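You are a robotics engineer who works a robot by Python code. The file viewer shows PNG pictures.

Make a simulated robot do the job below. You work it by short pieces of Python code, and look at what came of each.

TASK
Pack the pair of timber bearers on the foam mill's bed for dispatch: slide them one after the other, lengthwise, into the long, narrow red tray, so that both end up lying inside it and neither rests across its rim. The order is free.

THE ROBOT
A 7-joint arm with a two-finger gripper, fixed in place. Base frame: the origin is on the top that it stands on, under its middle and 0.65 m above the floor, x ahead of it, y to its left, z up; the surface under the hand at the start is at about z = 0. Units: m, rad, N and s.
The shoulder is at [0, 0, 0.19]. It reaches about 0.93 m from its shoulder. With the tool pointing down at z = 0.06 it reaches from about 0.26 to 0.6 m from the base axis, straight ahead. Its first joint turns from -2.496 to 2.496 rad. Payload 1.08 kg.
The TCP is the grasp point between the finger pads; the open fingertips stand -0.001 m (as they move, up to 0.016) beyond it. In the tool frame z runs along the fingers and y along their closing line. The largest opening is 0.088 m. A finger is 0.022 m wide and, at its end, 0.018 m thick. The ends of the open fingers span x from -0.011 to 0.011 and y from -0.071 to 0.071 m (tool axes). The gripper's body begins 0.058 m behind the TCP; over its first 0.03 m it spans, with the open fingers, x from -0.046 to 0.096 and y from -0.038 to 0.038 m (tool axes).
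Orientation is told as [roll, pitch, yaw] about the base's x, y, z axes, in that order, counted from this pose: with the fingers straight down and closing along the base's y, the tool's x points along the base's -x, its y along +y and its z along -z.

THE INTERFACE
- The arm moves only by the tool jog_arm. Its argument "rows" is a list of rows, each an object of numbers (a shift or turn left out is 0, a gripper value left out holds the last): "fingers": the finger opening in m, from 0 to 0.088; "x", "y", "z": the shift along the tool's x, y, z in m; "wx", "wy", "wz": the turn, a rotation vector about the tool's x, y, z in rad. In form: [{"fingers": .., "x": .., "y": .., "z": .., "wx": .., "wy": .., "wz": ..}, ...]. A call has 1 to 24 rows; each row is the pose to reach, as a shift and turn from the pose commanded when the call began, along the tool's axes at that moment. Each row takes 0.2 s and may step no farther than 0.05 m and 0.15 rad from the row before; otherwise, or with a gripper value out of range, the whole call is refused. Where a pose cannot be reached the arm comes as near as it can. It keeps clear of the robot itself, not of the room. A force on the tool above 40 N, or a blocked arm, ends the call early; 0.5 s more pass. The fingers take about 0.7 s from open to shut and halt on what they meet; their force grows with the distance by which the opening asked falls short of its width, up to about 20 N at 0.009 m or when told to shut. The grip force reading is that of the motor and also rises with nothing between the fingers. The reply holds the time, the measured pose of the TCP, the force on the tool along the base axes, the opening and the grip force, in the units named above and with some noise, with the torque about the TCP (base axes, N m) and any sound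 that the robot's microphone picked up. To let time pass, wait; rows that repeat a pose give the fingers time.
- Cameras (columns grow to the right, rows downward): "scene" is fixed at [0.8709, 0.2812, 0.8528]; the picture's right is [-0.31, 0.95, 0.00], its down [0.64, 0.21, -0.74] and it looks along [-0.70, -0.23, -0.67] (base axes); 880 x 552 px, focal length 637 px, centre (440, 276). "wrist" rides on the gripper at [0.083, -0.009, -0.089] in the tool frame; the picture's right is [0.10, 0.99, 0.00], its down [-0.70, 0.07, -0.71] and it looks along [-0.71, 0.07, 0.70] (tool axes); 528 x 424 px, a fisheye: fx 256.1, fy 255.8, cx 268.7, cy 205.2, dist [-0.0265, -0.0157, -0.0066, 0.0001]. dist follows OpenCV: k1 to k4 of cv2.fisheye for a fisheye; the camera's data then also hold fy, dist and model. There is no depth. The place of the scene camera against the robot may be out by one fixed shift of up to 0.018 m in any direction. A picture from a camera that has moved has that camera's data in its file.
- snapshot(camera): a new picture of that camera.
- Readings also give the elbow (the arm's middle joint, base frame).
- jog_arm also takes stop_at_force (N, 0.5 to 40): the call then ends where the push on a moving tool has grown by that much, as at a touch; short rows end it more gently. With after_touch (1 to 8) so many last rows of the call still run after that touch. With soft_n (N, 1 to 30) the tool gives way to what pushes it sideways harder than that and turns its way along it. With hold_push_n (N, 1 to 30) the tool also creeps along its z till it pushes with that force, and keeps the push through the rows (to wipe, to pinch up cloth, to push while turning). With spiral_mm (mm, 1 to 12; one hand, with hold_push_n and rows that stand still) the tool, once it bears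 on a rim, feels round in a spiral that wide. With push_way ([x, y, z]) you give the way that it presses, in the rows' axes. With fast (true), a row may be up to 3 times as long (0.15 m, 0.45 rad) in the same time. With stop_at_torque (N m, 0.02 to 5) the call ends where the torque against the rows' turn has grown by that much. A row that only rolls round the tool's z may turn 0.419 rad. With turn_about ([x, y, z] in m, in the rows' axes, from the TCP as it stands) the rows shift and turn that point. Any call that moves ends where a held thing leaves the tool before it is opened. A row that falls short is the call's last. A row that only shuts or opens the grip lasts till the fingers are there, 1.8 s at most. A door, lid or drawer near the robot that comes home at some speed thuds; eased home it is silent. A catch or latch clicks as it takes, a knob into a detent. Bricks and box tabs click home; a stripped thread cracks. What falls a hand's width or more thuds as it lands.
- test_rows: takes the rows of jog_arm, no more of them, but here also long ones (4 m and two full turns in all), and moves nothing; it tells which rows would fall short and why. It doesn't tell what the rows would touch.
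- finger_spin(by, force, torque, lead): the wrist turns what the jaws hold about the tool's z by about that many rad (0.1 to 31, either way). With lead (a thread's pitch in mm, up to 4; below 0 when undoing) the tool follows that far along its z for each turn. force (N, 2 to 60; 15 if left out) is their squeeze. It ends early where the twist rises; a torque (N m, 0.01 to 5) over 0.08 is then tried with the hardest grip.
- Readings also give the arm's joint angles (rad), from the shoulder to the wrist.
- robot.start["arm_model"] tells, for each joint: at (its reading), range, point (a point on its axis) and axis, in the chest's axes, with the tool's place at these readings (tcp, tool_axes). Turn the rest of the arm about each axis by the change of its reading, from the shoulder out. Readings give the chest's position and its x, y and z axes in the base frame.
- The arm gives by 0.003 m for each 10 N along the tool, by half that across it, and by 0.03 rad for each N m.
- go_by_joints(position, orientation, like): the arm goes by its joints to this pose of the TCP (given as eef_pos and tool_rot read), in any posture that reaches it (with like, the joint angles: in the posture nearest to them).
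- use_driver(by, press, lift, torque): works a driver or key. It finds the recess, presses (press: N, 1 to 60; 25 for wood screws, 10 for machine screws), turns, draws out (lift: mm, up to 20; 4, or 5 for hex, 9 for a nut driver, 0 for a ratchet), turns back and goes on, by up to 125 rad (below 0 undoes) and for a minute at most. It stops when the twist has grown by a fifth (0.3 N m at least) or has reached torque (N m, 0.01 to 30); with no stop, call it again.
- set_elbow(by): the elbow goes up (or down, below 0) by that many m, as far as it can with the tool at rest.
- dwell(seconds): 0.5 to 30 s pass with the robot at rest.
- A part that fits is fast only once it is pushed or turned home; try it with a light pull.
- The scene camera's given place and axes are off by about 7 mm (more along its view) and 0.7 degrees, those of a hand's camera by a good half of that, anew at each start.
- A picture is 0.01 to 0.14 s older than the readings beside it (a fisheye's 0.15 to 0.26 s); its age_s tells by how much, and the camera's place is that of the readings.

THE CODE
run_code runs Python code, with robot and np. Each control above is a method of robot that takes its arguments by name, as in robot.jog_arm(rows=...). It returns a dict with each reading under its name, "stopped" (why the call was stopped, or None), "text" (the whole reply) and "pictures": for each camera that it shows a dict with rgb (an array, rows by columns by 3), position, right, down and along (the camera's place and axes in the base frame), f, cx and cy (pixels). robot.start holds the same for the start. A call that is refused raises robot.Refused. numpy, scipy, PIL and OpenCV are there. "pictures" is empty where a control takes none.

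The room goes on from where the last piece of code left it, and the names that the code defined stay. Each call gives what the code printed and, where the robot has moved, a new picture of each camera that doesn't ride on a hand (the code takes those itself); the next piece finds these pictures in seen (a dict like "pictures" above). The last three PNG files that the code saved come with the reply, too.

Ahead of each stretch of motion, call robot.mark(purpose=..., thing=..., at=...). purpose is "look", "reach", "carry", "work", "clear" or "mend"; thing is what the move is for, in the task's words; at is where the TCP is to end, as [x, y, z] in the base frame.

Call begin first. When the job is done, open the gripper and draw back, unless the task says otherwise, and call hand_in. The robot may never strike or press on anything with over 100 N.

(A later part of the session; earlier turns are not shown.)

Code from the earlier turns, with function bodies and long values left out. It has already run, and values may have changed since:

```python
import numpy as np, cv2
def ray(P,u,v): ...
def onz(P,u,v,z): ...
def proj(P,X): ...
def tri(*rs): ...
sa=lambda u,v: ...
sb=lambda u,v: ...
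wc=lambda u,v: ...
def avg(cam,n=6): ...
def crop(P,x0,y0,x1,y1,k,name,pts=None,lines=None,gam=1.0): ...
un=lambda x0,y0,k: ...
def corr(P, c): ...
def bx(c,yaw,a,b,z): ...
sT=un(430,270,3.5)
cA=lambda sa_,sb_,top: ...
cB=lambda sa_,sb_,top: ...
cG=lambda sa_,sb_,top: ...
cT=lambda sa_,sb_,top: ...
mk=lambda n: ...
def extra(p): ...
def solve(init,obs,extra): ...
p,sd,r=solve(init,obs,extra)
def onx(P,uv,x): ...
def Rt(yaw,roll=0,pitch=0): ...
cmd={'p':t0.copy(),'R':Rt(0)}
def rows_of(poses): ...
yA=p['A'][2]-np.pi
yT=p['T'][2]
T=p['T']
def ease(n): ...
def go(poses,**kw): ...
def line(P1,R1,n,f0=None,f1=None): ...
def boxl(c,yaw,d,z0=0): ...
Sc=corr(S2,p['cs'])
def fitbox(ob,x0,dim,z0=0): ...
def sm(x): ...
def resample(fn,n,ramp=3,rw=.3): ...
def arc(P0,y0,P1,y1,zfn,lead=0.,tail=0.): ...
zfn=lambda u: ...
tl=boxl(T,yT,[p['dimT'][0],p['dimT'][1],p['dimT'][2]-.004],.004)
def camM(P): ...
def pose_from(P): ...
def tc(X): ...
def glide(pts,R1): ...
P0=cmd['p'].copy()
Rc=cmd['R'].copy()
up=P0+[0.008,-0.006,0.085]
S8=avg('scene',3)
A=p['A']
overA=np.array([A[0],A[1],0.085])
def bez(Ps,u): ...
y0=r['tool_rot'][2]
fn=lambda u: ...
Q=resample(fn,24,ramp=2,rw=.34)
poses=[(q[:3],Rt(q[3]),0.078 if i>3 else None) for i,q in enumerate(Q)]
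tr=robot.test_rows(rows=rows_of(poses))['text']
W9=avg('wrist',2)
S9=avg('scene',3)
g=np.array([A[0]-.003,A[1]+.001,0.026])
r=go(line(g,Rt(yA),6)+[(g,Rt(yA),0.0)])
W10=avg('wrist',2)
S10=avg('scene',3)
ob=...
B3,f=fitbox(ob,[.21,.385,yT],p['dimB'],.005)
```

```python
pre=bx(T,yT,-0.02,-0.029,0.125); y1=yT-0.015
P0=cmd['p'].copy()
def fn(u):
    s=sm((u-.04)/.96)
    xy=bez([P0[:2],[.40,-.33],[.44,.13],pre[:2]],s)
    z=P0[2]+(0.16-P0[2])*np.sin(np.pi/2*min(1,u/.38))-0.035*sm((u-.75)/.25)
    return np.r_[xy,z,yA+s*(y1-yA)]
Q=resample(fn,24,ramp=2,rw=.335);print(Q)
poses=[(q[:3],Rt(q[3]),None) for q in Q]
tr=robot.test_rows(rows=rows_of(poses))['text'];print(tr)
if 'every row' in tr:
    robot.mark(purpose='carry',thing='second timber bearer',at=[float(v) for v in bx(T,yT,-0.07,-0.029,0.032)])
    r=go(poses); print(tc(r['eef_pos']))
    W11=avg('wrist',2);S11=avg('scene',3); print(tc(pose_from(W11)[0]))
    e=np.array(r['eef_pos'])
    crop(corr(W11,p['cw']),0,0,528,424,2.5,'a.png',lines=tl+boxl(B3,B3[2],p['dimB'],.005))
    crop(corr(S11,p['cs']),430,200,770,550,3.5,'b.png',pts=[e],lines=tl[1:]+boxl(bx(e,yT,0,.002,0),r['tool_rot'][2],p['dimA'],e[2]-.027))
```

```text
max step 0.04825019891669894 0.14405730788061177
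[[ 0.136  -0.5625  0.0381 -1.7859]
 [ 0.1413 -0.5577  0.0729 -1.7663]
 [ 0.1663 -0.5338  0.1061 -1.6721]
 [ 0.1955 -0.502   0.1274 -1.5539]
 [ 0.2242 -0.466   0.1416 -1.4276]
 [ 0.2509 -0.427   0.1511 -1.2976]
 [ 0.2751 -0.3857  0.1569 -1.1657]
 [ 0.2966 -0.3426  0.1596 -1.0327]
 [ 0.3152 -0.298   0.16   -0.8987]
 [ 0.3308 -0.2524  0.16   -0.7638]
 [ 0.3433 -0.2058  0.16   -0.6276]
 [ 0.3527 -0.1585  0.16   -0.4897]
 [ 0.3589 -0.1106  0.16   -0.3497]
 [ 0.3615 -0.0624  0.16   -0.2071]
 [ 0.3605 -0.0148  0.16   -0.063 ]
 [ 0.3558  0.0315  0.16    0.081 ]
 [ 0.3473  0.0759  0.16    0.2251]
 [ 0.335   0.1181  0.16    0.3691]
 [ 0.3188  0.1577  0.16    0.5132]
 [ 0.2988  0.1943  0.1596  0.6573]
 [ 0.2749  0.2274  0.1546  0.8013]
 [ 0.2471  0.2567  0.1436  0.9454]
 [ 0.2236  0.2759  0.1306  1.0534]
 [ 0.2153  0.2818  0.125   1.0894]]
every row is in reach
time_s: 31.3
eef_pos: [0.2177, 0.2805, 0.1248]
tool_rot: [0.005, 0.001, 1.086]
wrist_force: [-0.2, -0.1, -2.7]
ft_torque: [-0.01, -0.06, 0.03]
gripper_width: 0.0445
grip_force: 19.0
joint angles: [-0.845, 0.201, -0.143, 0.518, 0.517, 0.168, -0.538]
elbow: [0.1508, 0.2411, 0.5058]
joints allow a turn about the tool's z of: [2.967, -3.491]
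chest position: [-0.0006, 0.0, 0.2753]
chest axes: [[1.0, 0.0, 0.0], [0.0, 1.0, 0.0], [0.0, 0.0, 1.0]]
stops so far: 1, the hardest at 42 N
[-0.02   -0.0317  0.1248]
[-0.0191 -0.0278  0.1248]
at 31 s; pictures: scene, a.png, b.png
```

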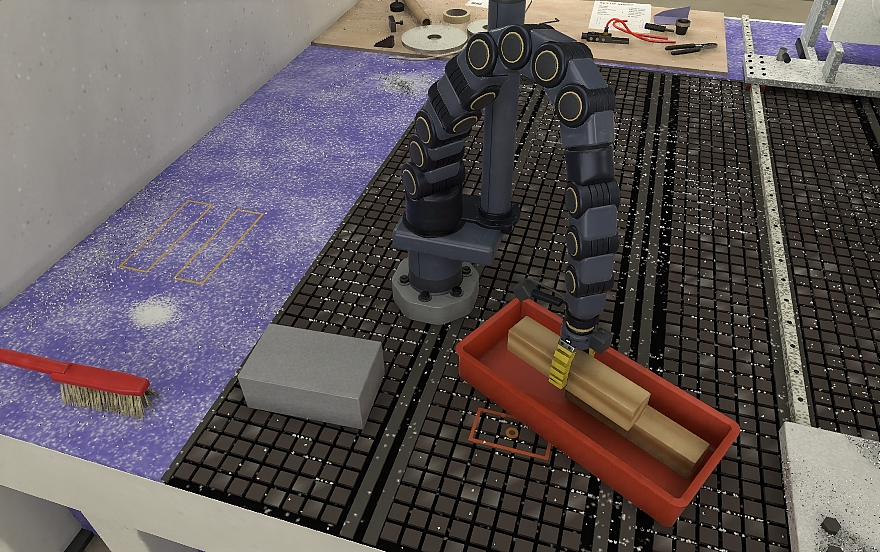

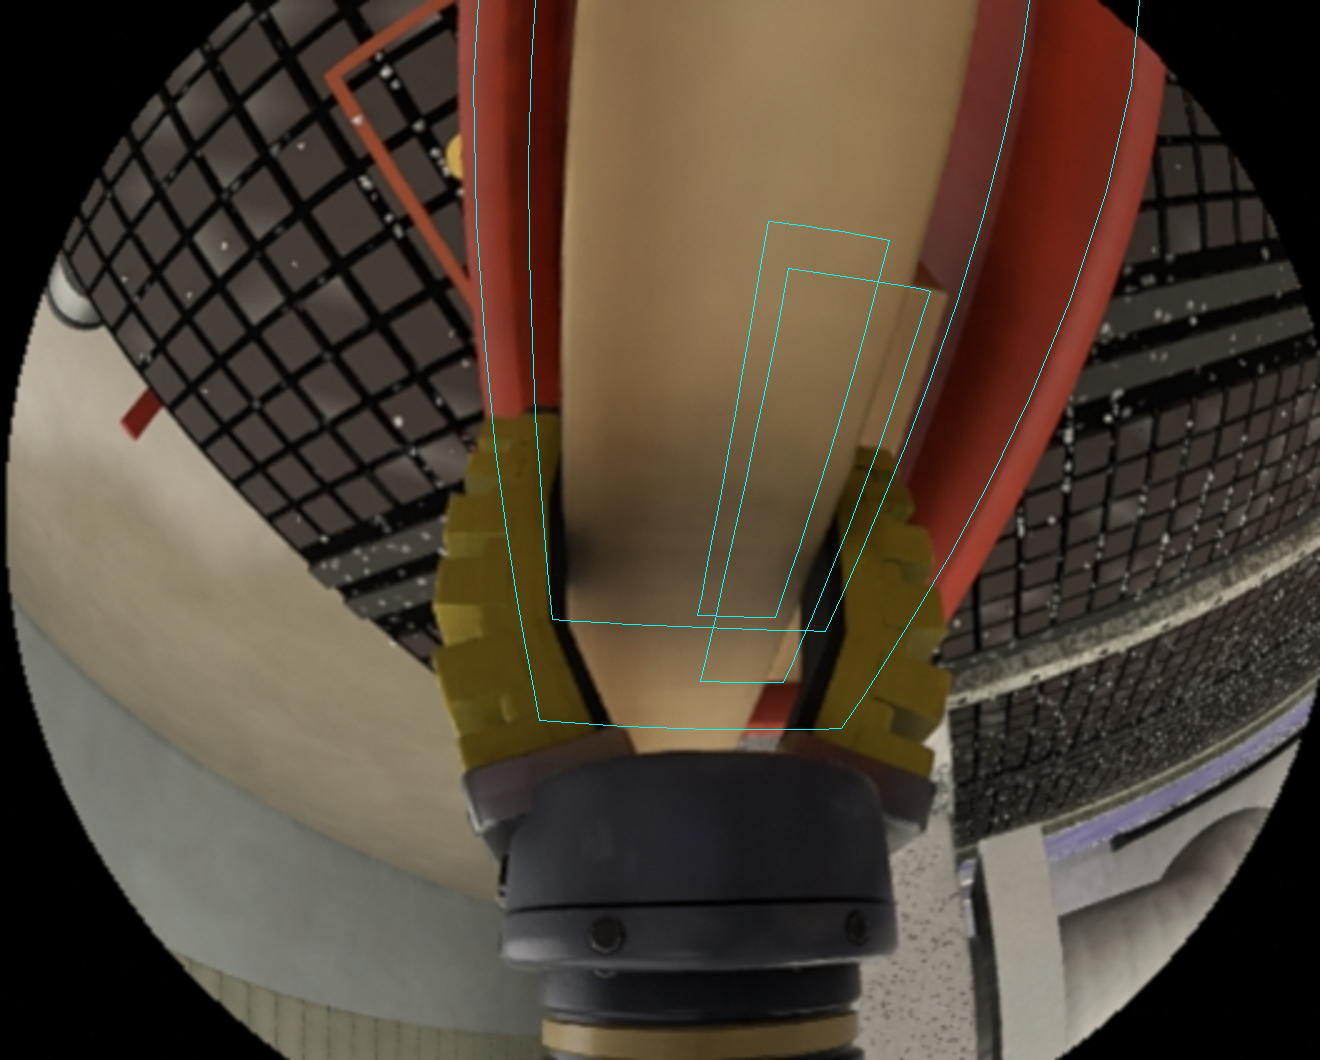

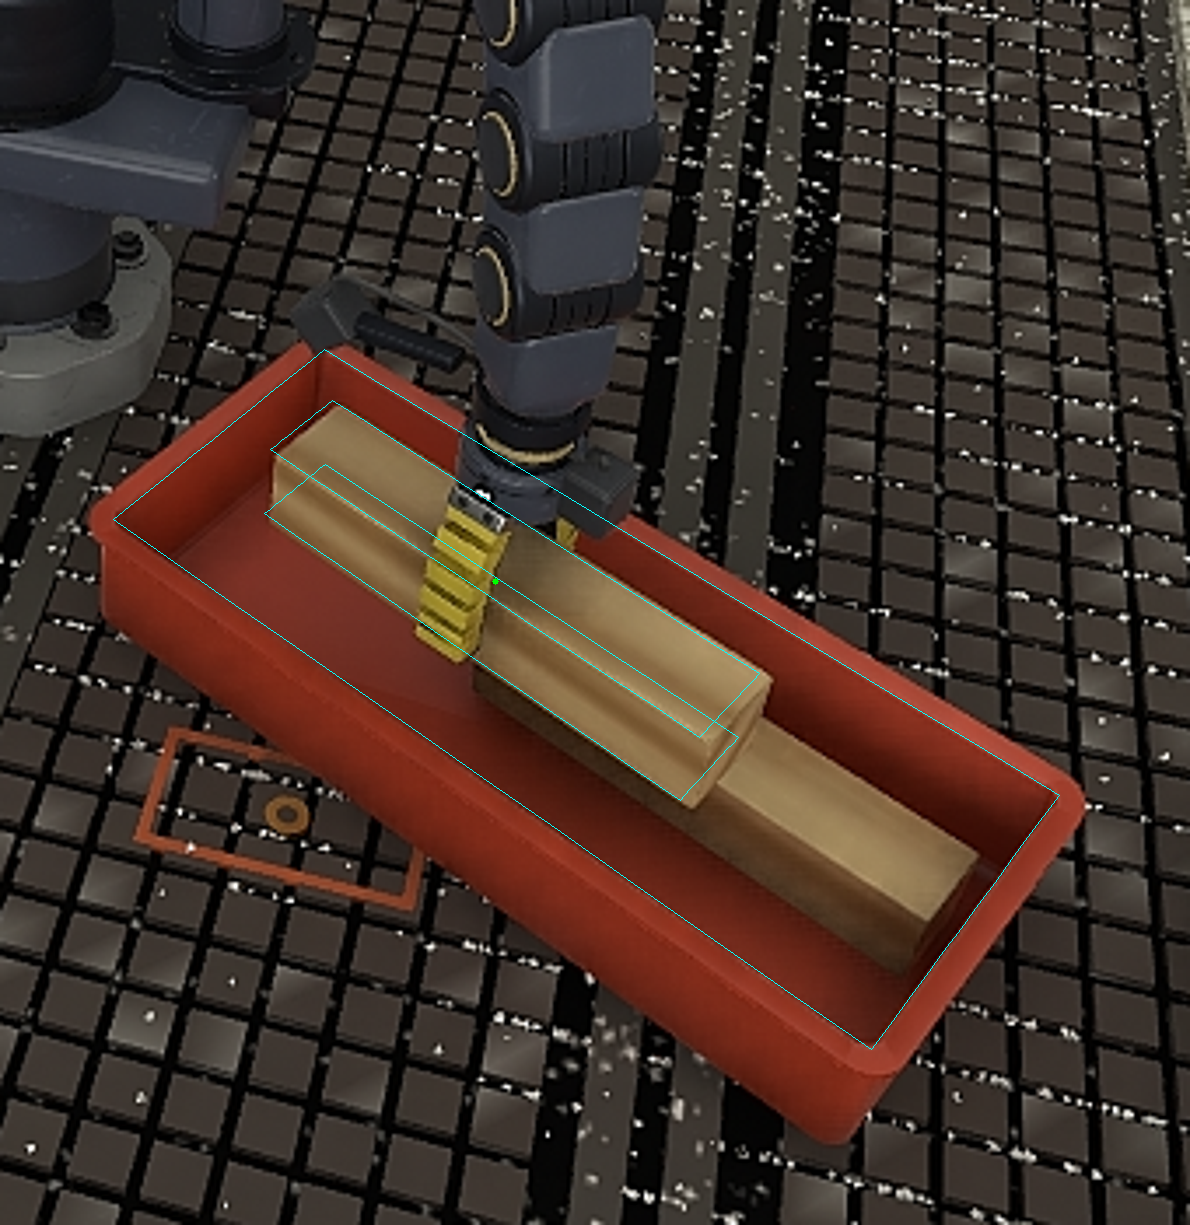

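```python
Rp=Rt(y1+.003,-0.003,0.003)
robot.mark(purpose='carry',thing='second timber bearer',at=[float(v) for v in bx(T,yT,-0.07,-0.028,0.032)])
r=go(glide([(-.02+s*(-.061+.02),-.029+s*.001,.125+s*(.081-.125)) for s in ease(5)],Rp))
print(tc(r['eef_pos']))
W12=avg('wrist',1);print(tc(pose_from(W12)[0]))
crop(corr(W12,p['cw']),0,0,528,424,2.,'c.png',lines=tl[:1]+boxl(B3,B3[2],p['dimB'],.005))
if r['stopped'] is None:
    r=go(line(bx(T,yT,-0.072,-0.028,0.024),Rp,10),stop_at_force=3.5)
    print(tc(r['eef_pos']))
W13=avg('wrist',2);S13=avg('scene',3)
crop(corr(W13,p['cw']),0,0,528,424,2.,'a.png',gam=.7)
crop(corr(S13,p['cs']),430,250,770,550,3.5,'b.png',lines=tl[1:])
```

```text
time_s: 32.6
eef_pos: [0.1965, 0.2458, 0.0797]
tool_rot: [-0.002, 0.005, 1.095]
wrist_force: [0.2, -0.9, -2.1]
ft_torque: [-0.03, 0.02, 0.0]
gripper_width: 0.0445
grip_force: 19.0
joint angles: [-0.887, 0.223, -0.059, 0.574, 0.482, 0.066, -0.609]
elbow: [0.1685, 0.2348, 0.4732]
joints allow a turn about the tool's z of: [4.189, -3.84]
chest position: [-0.0006, 0.0, 0.2753]
chest axes: [[1.0, 0.0, 0.0], [0.0, 1.0, 0.0], [0.0, 0.0, 1.0]]
stops so far: 1, the hardest at 42 N
[-0.0606 -0.0284  0.0797]
[-0.0615 -0.0256  0.0815]
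time_s: 35.5
eef_pos: [0.19, 0.2385, 0.0323]
tool_rot: [-0.001, 0.008, 1.095]
wrist_force: [-0.4, -0.6, -2.8]
ft_torque: [-0.02, 0.0, 0.01]
gripper_width: 0.0445
grip_force: 19.7
joint angles: [-0.899, 0.278, -0.005, 0.576, 0.447, 0.003, -0.634]
elbow: [0.1905, 0.241, 0.4312]
joints allow a turn about the tool's z of: [5.934, -5.585]
chest position: [-0.0006, 0.0, 0.2753]
chest axes: [[1.0, 0.0, 0.0], [0.0, 1.0, 0.0], [0.0, 0.0, 1.0]]
stops so far: 1, the hardest at 42 N
stopped in row 10: the force on the tool changed by as much as was asked; the commanded pose now lies on the row's line, as far along as the tool got
[-0.07   -0.0259  0.0323]
at 36 s; pictures: scene, c.png, a.png, b.png
```

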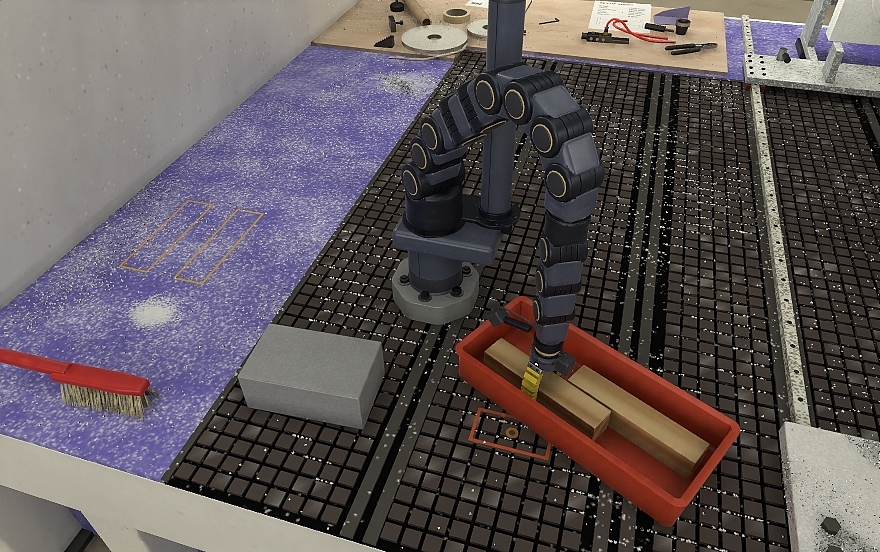

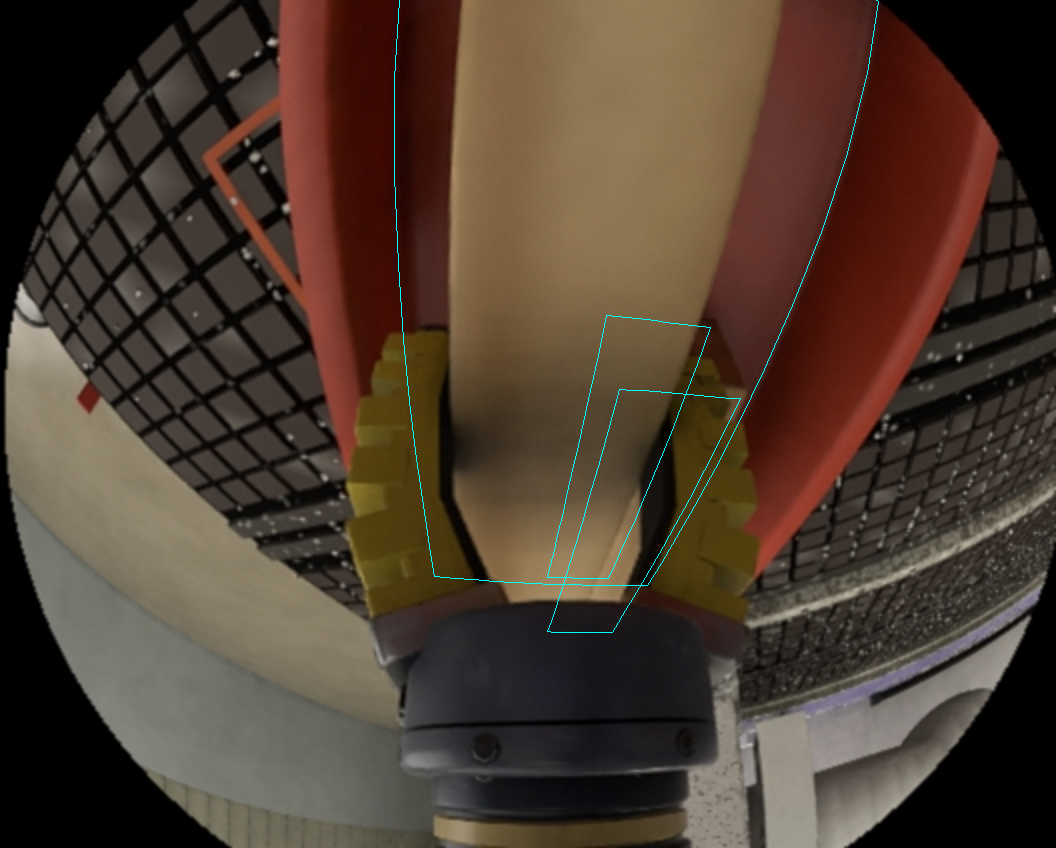

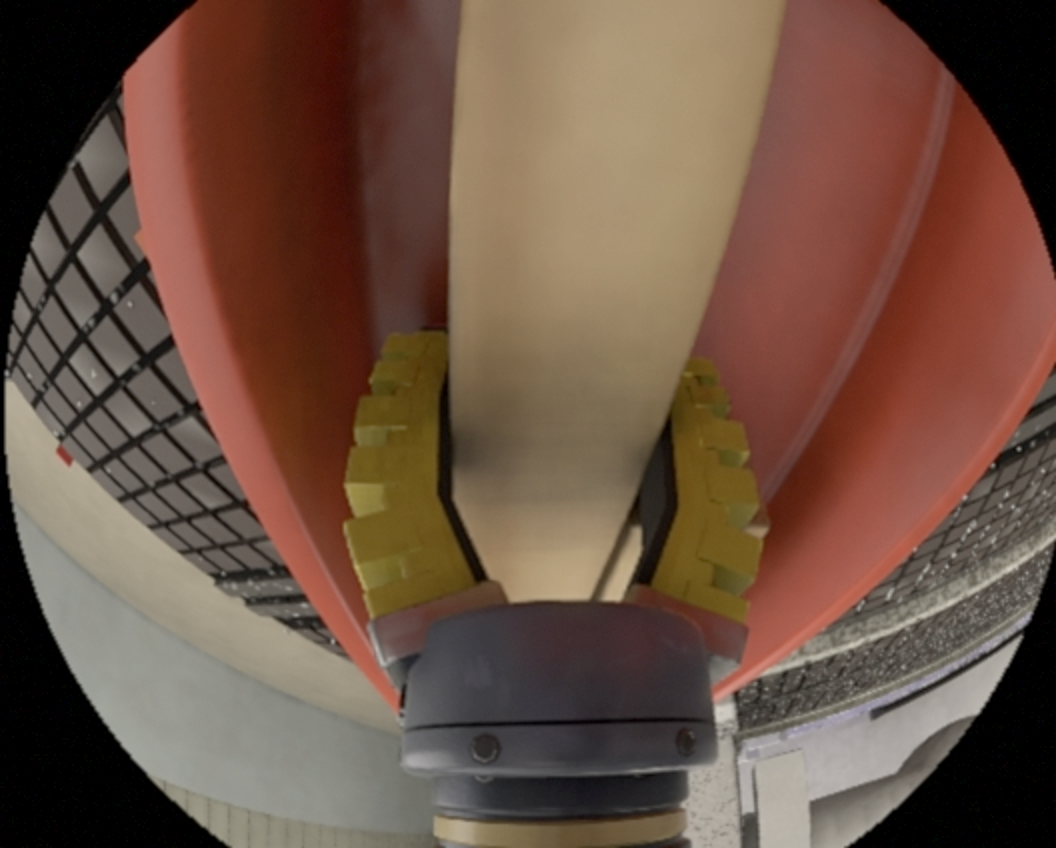

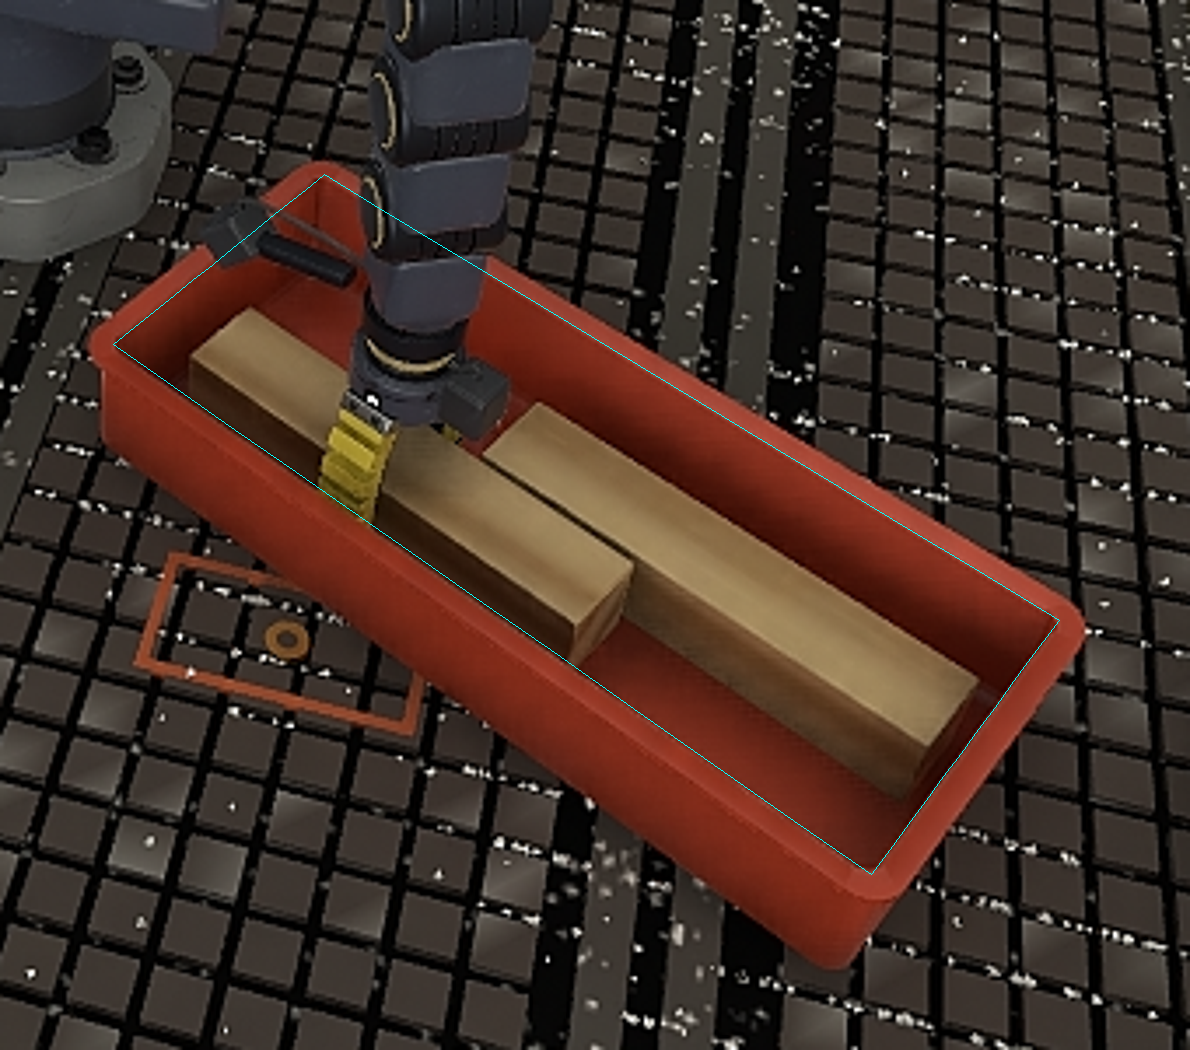

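```python
P0=cmd['p'].copy();Rc=cmd['R'].copy()
up=P0+[0,0.012,0.19]
poses=[(P0,Rc,0.054)]+[(P0+s*(up-P0),Rc,0.088 if s>.55 else None) for s in ease(8)]
tr=robot.test_rows(rows=rows_of(poses))['text'];print(tr)
if 'every row' in tr:
    robot.mark(purpose='clear',thing='second timber bearer',at=[float(v) for v in up])
    r=go(poses)
    W14=avg('wrist',2);S14=avg('scene',3)
    crop(corr(W14,p['cw']),0,0,528,424,2.,'a.png',gam=.8)
    crop(corr(S14,p['cs']),430,250,770,550,3.5,'b.png',lines=tl[1:])
```

```text
every row is in reach
time_s: 38.2
eef_pos: [0.1925, 0.2476, 0.2261]
tool_rot: [-0.003, 0.004, 1.094]
wrist_force: [-0.5, -0.3, 0.0]
ft_torque: [0.0, 0.03, 0.01]
gripper_width: 0.0875
grip_force: 0.0
joint angles: [-0.85, 0.079, -0.166, 0.541, 0.457, 0.264, -0.497]
elbow: [0.0921, 0.1809, 0.5813]
joints allow a turn about the tool's z of: [0.0, -3.491]
chest position: [-0.0006, 0.0, 0.2753]
chest axes: [[1.0, 0.0, 0.0], [0.0, 1.0, 0.0], [0.0, 0.0, 1.0]]
stops so far: 1, the hardest at 42 N
at 38 s; pictures: scene, a.png, b.png
```

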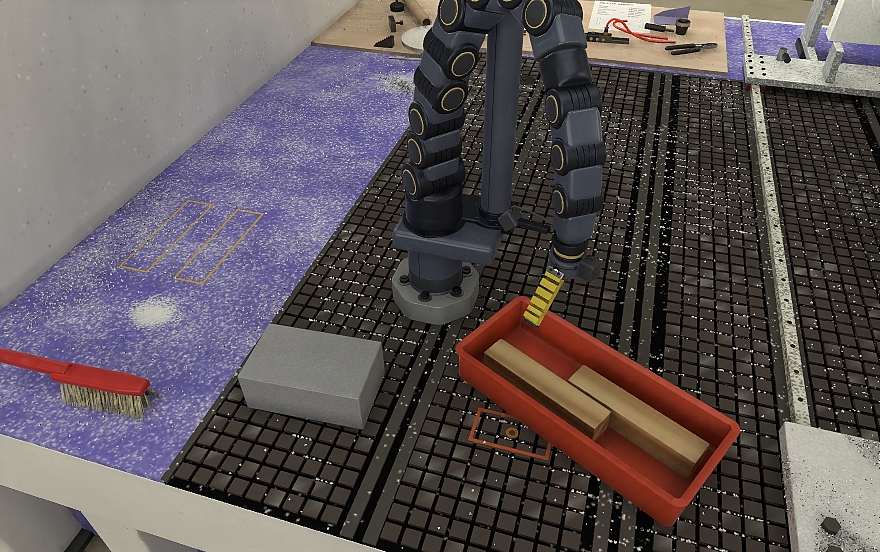

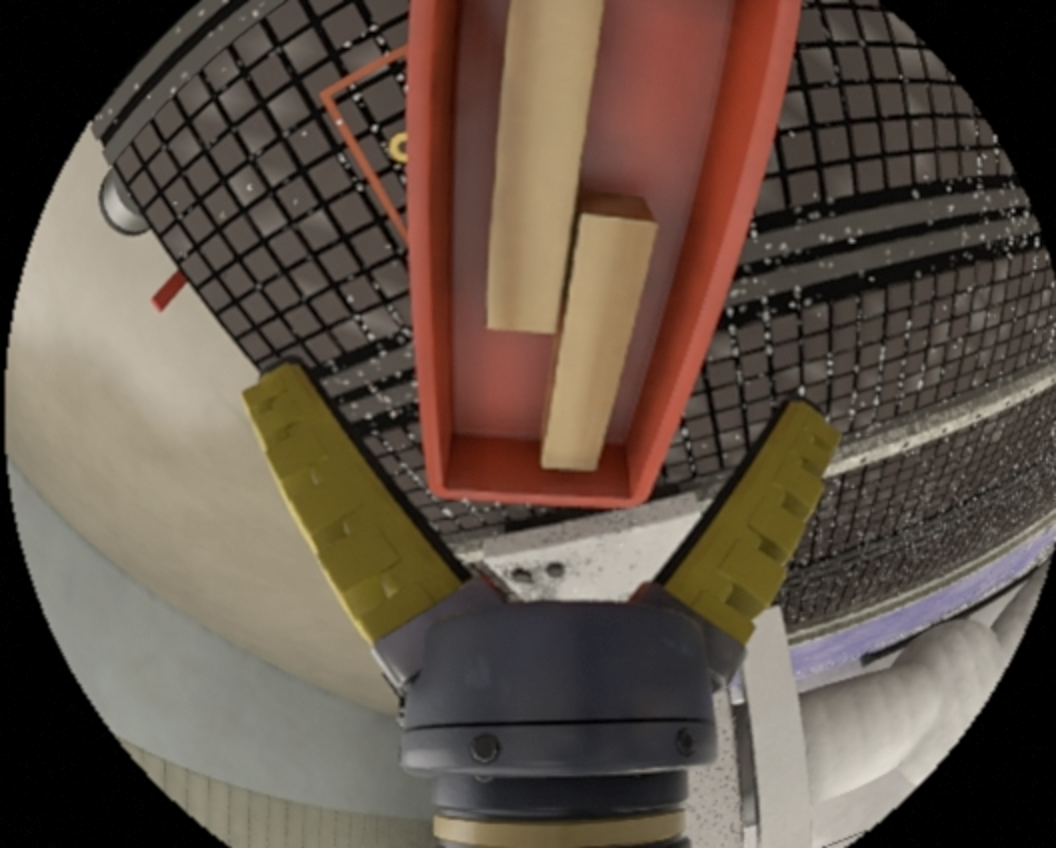

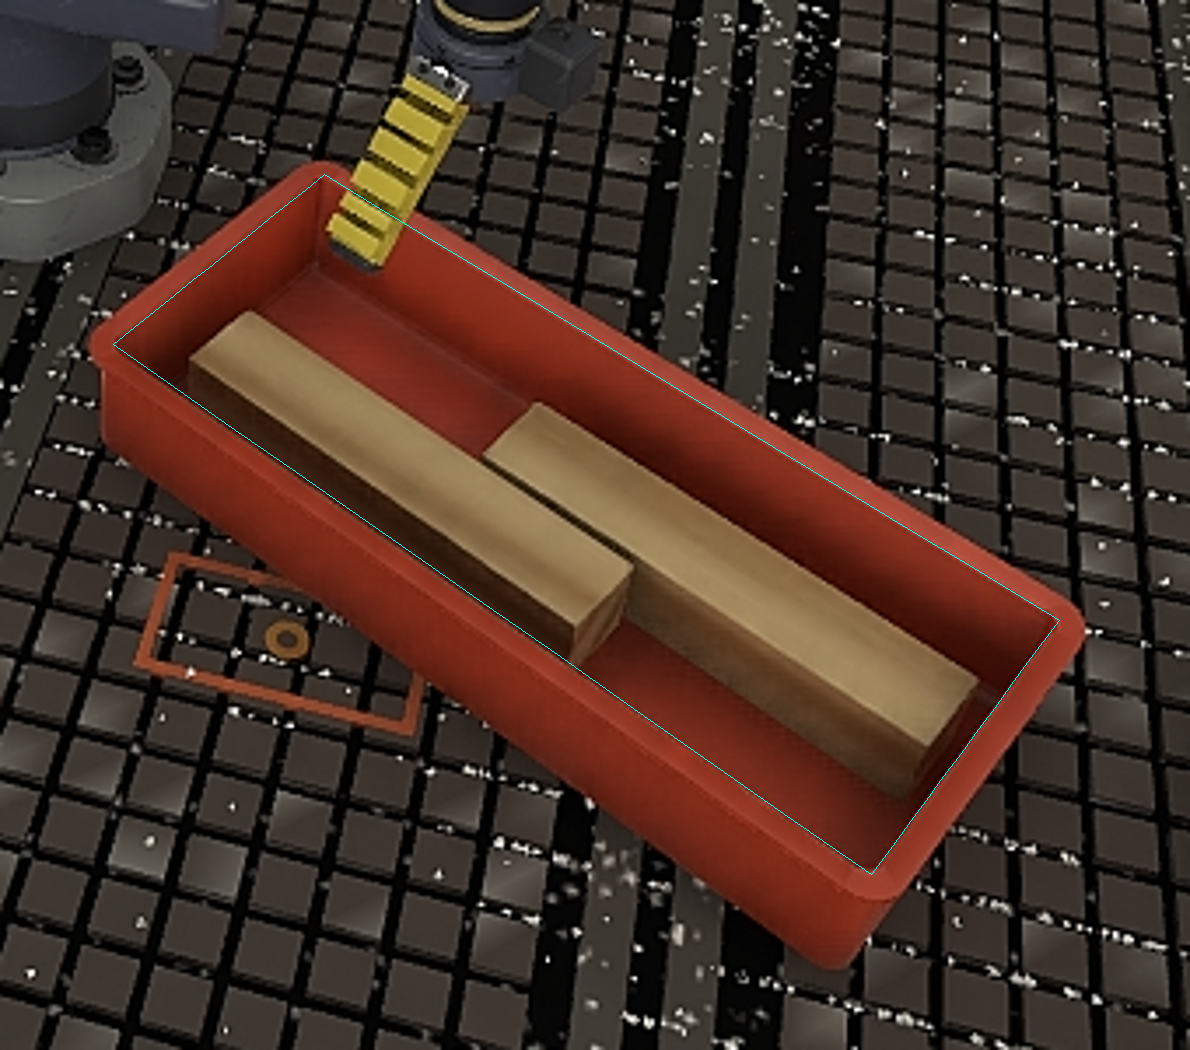

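Request:
hand_in()

```text
Handed in.
```

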